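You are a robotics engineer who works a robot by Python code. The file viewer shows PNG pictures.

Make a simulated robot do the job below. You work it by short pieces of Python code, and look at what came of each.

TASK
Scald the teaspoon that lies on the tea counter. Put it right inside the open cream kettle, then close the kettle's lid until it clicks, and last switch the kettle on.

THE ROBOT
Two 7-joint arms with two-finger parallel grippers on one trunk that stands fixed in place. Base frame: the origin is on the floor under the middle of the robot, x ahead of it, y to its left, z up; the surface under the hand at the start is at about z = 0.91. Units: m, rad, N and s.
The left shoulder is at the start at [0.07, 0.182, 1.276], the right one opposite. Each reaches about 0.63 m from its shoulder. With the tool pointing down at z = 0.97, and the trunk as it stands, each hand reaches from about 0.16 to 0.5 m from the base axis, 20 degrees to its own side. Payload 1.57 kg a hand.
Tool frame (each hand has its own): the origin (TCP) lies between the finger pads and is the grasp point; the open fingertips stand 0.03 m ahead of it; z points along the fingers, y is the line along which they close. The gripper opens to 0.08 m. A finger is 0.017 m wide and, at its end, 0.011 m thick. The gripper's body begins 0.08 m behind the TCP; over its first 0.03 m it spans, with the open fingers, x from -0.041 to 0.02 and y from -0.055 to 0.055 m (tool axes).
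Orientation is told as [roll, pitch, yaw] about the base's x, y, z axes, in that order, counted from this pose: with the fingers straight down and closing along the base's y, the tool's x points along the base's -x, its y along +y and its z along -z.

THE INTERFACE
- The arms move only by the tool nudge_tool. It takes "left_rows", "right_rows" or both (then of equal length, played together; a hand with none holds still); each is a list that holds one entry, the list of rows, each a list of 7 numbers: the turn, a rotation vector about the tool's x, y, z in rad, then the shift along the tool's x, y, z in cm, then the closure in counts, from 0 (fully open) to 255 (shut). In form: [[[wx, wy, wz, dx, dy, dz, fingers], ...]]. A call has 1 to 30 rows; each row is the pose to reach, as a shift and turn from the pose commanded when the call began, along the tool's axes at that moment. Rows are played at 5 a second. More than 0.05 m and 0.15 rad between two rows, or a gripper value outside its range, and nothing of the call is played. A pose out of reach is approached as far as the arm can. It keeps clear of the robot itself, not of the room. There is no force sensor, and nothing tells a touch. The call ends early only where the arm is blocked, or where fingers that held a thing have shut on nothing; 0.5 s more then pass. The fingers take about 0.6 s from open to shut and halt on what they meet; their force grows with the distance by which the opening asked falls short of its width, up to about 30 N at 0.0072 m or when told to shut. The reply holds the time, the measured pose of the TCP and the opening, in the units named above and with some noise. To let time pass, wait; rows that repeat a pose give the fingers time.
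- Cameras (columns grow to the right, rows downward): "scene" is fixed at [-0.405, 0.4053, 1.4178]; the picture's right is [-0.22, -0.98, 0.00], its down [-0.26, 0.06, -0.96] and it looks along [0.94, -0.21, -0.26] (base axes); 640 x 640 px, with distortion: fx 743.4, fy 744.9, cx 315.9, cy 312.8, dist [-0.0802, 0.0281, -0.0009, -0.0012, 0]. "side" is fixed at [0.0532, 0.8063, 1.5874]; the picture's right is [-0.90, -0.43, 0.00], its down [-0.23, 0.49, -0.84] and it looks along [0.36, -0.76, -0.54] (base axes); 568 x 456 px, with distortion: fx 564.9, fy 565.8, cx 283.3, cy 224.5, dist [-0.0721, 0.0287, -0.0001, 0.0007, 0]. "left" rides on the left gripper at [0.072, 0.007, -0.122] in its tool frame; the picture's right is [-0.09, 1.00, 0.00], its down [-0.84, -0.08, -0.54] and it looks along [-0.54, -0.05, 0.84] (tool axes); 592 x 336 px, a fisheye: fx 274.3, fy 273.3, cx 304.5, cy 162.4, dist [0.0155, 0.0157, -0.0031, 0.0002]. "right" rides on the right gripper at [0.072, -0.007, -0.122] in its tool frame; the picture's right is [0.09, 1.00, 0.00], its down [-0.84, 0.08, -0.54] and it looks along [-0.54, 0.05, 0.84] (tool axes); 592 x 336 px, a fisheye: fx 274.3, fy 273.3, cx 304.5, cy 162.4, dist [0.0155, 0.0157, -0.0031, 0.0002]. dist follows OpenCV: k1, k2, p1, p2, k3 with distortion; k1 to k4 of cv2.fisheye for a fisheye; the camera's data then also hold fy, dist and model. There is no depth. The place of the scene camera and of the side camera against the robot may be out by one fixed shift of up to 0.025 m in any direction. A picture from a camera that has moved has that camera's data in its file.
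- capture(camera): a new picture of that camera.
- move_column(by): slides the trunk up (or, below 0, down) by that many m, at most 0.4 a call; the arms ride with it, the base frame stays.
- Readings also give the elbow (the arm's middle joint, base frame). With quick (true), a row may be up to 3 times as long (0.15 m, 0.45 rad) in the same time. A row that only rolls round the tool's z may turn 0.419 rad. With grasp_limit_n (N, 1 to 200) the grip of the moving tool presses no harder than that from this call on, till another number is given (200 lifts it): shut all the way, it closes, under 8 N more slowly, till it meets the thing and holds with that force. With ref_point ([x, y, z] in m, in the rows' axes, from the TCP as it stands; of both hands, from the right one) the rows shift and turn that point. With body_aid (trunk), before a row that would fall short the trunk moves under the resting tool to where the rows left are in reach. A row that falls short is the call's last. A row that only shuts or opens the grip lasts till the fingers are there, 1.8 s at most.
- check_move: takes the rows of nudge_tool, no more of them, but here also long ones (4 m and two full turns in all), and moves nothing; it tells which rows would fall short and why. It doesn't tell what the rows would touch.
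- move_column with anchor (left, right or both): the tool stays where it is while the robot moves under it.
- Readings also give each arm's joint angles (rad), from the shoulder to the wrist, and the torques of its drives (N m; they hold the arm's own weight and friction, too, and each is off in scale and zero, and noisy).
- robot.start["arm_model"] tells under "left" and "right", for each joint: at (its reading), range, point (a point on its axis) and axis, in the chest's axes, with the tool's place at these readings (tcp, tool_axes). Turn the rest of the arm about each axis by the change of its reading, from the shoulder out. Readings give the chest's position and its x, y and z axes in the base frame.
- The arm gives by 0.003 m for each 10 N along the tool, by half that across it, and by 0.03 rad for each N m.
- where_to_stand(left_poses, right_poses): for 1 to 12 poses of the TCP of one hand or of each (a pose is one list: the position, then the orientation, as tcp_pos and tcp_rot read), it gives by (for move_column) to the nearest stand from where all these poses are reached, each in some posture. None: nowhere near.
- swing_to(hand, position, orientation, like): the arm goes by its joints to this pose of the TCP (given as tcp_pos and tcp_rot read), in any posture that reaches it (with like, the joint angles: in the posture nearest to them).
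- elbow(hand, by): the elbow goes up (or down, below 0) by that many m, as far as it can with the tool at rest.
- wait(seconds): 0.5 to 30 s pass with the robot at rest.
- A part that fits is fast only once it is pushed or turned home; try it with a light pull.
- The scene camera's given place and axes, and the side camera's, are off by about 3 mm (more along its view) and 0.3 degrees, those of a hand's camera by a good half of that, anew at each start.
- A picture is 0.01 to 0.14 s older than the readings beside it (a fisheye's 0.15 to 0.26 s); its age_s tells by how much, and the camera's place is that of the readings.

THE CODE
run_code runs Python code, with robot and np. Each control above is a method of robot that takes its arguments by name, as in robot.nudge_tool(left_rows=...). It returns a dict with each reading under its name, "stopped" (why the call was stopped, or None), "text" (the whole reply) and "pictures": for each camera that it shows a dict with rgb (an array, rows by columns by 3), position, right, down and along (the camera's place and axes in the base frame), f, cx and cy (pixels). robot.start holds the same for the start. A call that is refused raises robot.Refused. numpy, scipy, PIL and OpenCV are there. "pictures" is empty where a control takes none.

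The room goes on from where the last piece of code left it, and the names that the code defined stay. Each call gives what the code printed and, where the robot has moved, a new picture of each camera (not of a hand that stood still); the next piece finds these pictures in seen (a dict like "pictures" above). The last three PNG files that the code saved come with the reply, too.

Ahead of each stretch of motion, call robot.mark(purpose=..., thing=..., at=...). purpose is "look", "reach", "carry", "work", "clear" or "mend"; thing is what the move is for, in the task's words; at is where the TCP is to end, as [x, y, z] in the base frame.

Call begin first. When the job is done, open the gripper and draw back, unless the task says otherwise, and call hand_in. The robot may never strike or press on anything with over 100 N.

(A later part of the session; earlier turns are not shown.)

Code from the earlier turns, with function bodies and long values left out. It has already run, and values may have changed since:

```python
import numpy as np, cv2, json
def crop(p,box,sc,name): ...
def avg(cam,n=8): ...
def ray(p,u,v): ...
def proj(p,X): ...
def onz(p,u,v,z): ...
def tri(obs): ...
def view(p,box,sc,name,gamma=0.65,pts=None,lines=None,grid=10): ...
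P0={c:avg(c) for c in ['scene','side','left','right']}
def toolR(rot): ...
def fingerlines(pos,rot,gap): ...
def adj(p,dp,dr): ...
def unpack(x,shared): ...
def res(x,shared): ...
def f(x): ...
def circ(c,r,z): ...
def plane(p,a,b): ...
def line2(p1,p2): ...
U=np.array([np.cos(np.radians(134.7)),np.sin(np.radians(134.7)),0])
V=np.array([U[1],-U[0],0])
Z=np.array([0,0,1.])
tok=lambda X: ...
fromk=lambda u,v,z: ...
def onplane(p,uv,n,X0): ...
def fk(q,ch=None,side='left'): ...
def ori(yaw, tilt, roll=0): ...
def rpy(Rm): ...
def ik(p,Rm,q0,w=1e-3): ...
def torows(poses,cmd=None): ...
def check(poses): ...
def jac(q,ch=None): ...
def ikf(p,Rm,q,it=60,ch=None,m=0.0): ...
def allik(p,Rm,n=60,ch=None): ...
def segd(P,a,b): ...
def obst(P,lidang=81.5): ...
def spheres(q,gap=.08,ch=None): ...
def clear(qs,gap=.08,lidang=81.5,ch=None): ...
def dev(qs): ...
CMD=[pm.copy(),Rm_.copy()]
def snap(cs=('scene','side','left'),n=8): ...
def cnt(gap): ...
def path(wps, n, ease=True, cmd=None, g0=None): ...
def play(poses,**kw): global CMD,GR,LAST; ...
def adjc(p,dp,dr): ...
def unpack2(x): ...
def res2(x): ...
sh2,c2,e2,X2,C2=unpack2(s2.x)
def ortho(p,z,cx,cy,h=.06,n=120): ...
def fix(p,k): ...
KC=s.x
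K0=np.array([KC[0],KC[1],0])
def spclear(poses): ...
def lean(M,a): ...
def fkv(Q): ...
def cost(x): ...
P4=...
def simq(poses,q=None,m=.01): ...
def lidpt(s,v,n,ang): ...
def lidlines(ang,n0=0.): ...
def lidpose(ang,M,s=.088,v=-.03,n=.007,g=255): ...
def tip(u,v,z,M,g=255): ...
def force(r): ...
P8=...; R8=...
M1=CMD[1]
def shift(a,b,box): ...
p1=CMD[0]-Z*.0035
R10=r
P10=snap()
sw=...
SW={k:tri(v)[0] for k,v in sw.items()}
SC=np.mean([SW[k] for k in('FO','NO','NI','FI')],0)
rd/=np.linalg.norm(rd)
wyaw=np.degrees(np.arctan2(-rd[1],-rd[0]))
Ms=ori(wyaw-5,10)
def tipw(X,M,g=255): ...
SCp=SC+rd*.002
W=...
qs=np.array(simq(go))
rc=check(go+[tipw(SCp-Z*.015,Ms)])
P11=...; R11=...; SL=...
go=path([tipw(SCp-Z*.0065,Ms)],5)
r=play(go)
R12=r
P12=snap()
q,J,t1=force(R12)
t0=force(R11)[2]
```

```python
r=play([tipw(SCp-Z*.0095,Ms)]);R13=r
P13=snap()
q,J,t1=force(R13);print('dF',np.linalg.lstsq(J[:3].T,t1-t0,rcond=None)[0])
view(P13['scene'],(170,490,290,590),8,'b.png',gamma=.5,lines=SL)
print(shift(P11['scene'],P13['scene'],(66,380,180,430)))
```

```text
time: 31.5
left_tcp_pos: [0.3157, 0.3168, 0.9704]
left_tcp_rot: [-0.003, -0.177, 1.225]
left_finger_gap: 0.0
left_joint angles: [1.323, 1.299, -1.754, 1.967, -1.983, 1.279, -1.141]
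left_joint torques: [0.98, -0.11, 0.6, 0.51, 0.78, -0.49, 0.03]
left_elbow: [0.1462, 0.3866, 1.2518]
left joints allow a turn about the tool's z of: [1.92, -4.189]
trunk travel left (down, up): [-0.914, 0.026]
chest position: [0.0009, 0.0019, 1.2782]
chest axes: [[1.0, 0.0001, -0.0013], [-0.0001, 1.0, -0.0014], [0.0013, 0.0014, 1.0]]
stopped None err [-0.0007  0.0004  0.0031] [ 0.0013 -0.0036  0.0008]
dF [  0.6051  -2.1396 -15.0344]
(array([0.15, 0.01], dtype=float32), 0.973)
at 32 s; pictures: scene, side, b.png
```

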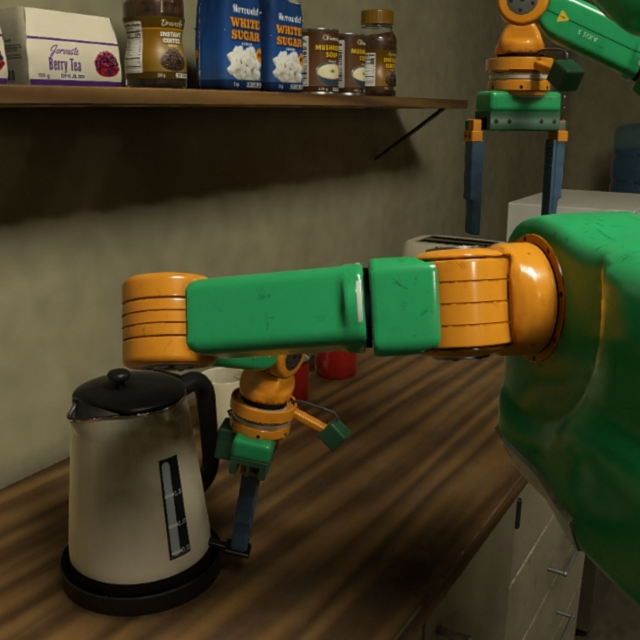

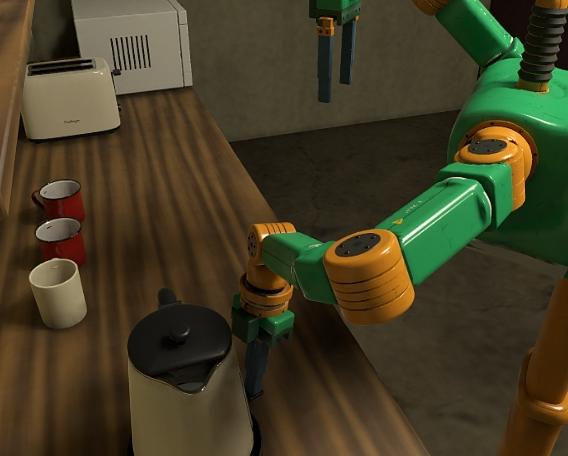

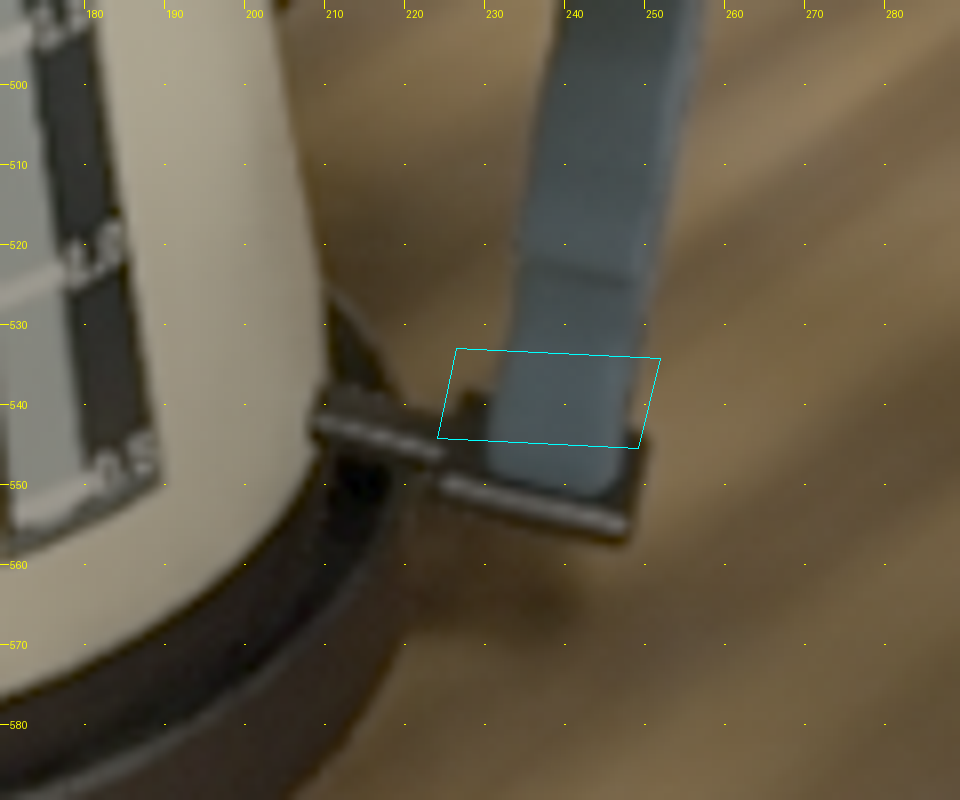

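```python
pe=np.array([.315,.23,1.075]);Me=ori(62,7)
go=path([(CMD[0]+Z*.03+rd*.005,Ms,255),(CMD[0]+Z*.065+rd*.035,ori(67,9),150),(pe,Me,0)],8);qs=np.array(simq(go));print(qs.max(0),[clear([q],.08*(1-p[2]/255),0) for q,p in zip(qs,go)][3:])
rc=check(go)
if rc['text'].startswith('every'):
    robot.mark(purpose='clear',thing="kettle's switch",at=pe.tolist());r=play(go)
    P14=snap()
    view(P14['scene'],(50,350,290,630),4,'a.png',gamma=.55,lines=SL,grid=0)
    view(P14['left'],(200,60,440,260),4,'b.png',gamma=.5,grid=0)
    view(P14['side'],(110,270,290,456),5,'c.png',gamma=.55,grid=0)
    print(shift(P0['scene'],P14['scene'],(150,445,195,565)))
```

```text
[ 1.5928  1.3391 -1.5594  2.2056 -1.6496  1.656  -1.0131] [{'body': 0.063, 'spout': 0.137, 'handle': 0.079, 'lid': 0.068, 'shelf': 0.265, 'counter': 0.094, 'rhand': 0.162}, {'body': 0.08, 'spout': 0.156, 'handle': 0.095, 'lid': 0.082, 'shelf': 0.26, 'counter': 0.112, 'rhand': 0.141}, {'body': 0.097, 'spout': 0.175, 'handle': 0.112, 'lid': 0.096, 'shelf': 0.253, 'counter': 0.127, 'rhand': 0.12}, {'body': 0.107, 'spout': 0.174, 'handle': 0.124, 'lid': 0.106, 'shelf': 0.249, 'counter': 0.136, 'rhand': 0.107}, {'body': 0.111, 'spout': 0.174, 'handle': 0.128, 'lid': 0.109, 'shelf': 0.247, 'counter': 0.139, 'rhand': 0.103}]
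every row is in reach
time: 33.6
left_tcp_pos: [0.3159, 0.2301, 1.077]
left_tcp_rot: [0.0, -0.122, 1.083]
left_finger_gap: 0.08
left_joint angles: [1.606, 1.136, -1.578, 2.196, -1.649, 1.648, -1.004]
left_joint torques: [4.15, 0.5, 3.51, 0.08, -0.1, 0.06, 0.0]
left_elbow: [0.1843, 0.3731, 1.2824]
left joints allow a turn about the tool's z of: [1.92, -4.014]
trunk travel left (down, up): [-0.914, 0.026]
chest position: [0.0029, 0.0026, 1.2784]
chest axes: [[1.0, 0.0, -0.0025], [0.0, 1.0, -0.0016], [0.0025, 0.0016, 1.0]]
stopped None err [0.0009 0.0001 0.002 ] [-0.0002  0.0001  0.0009]
(array([ 0.11, -0.08], dtype=float32), 0.945)
at 34 s; pictures: scene, left, side, a.png, b.png, c.png
```

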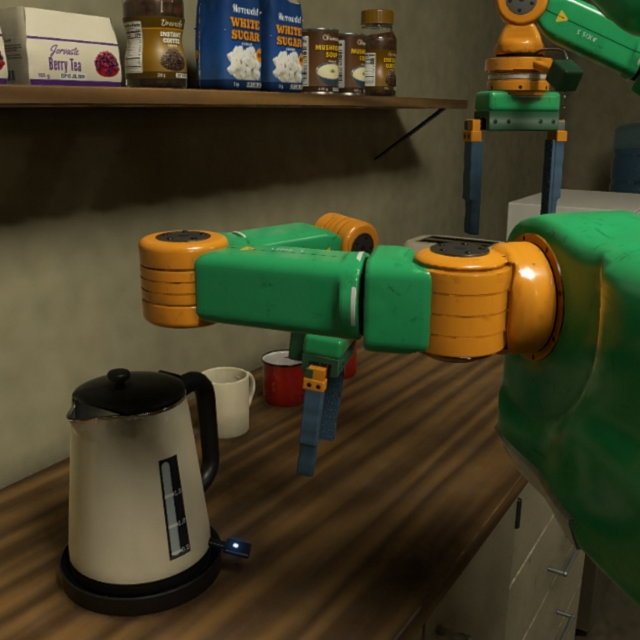

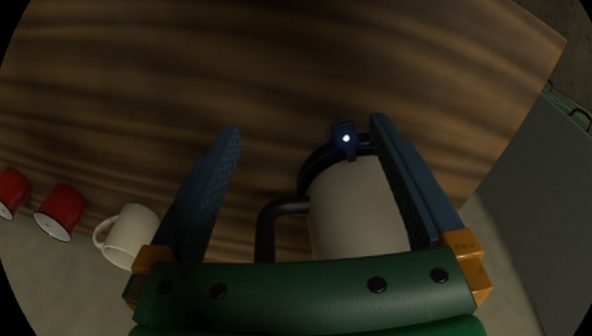

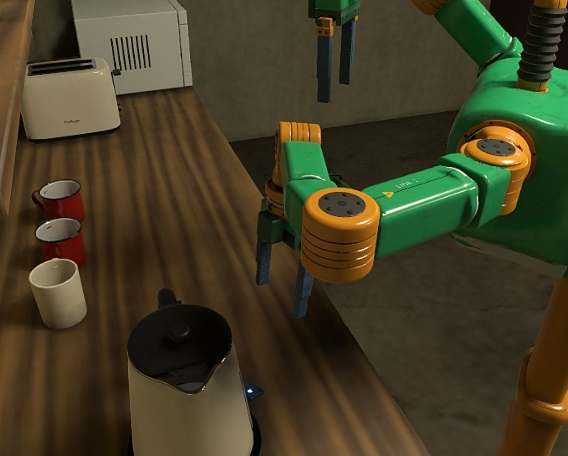

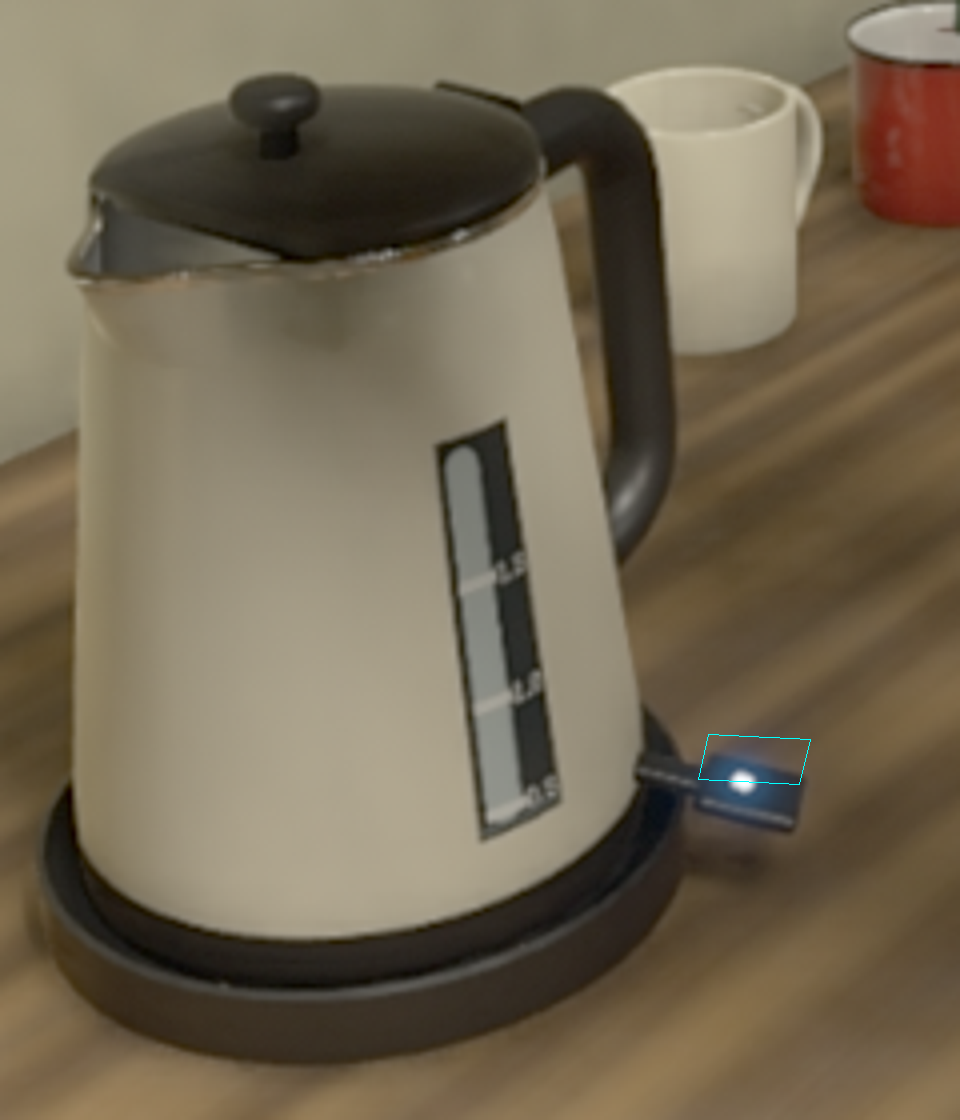

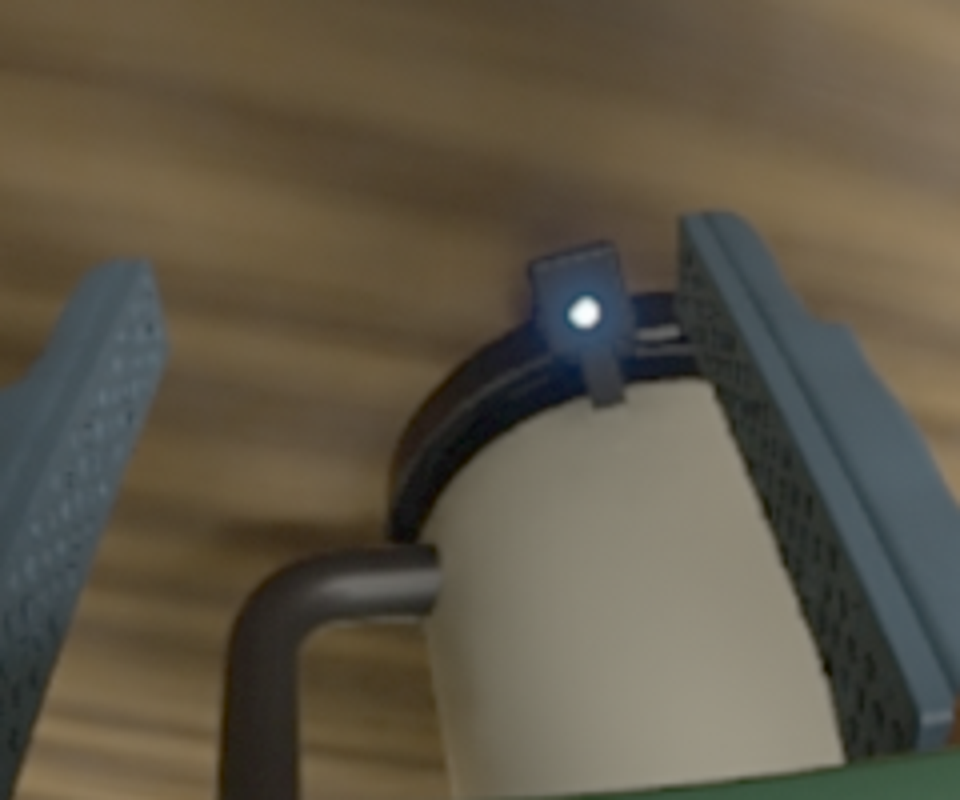

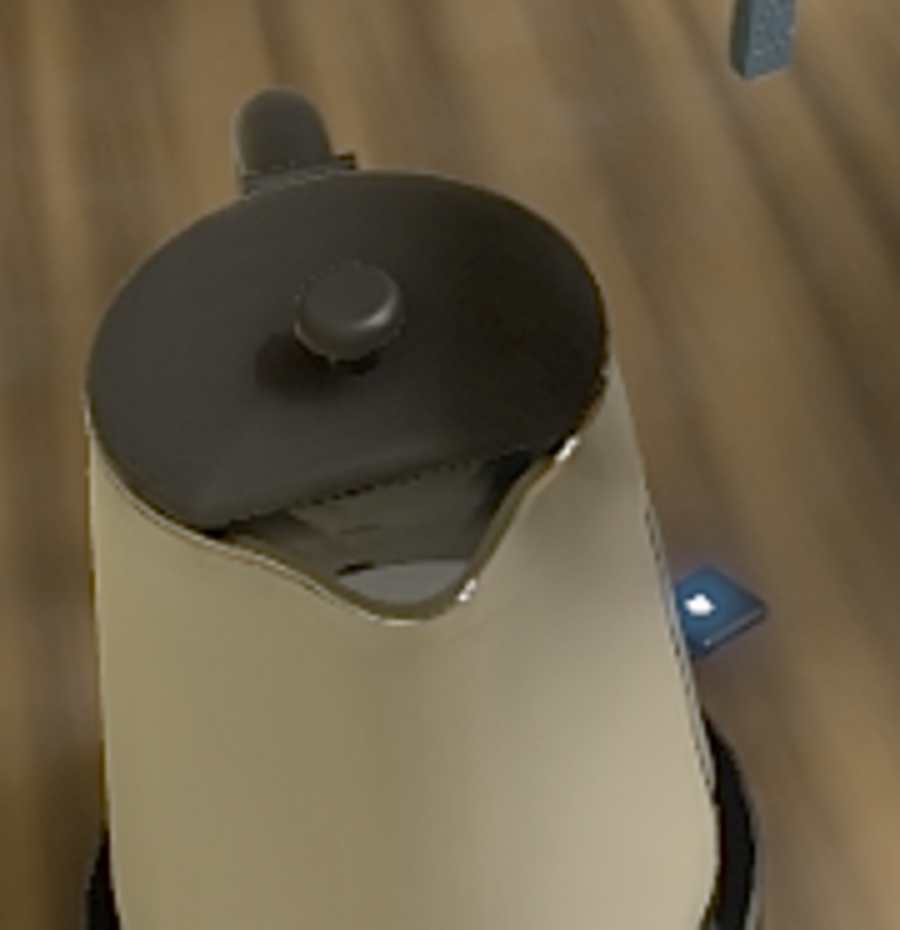

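Request:
hand_in()

```text
Handed in.
```

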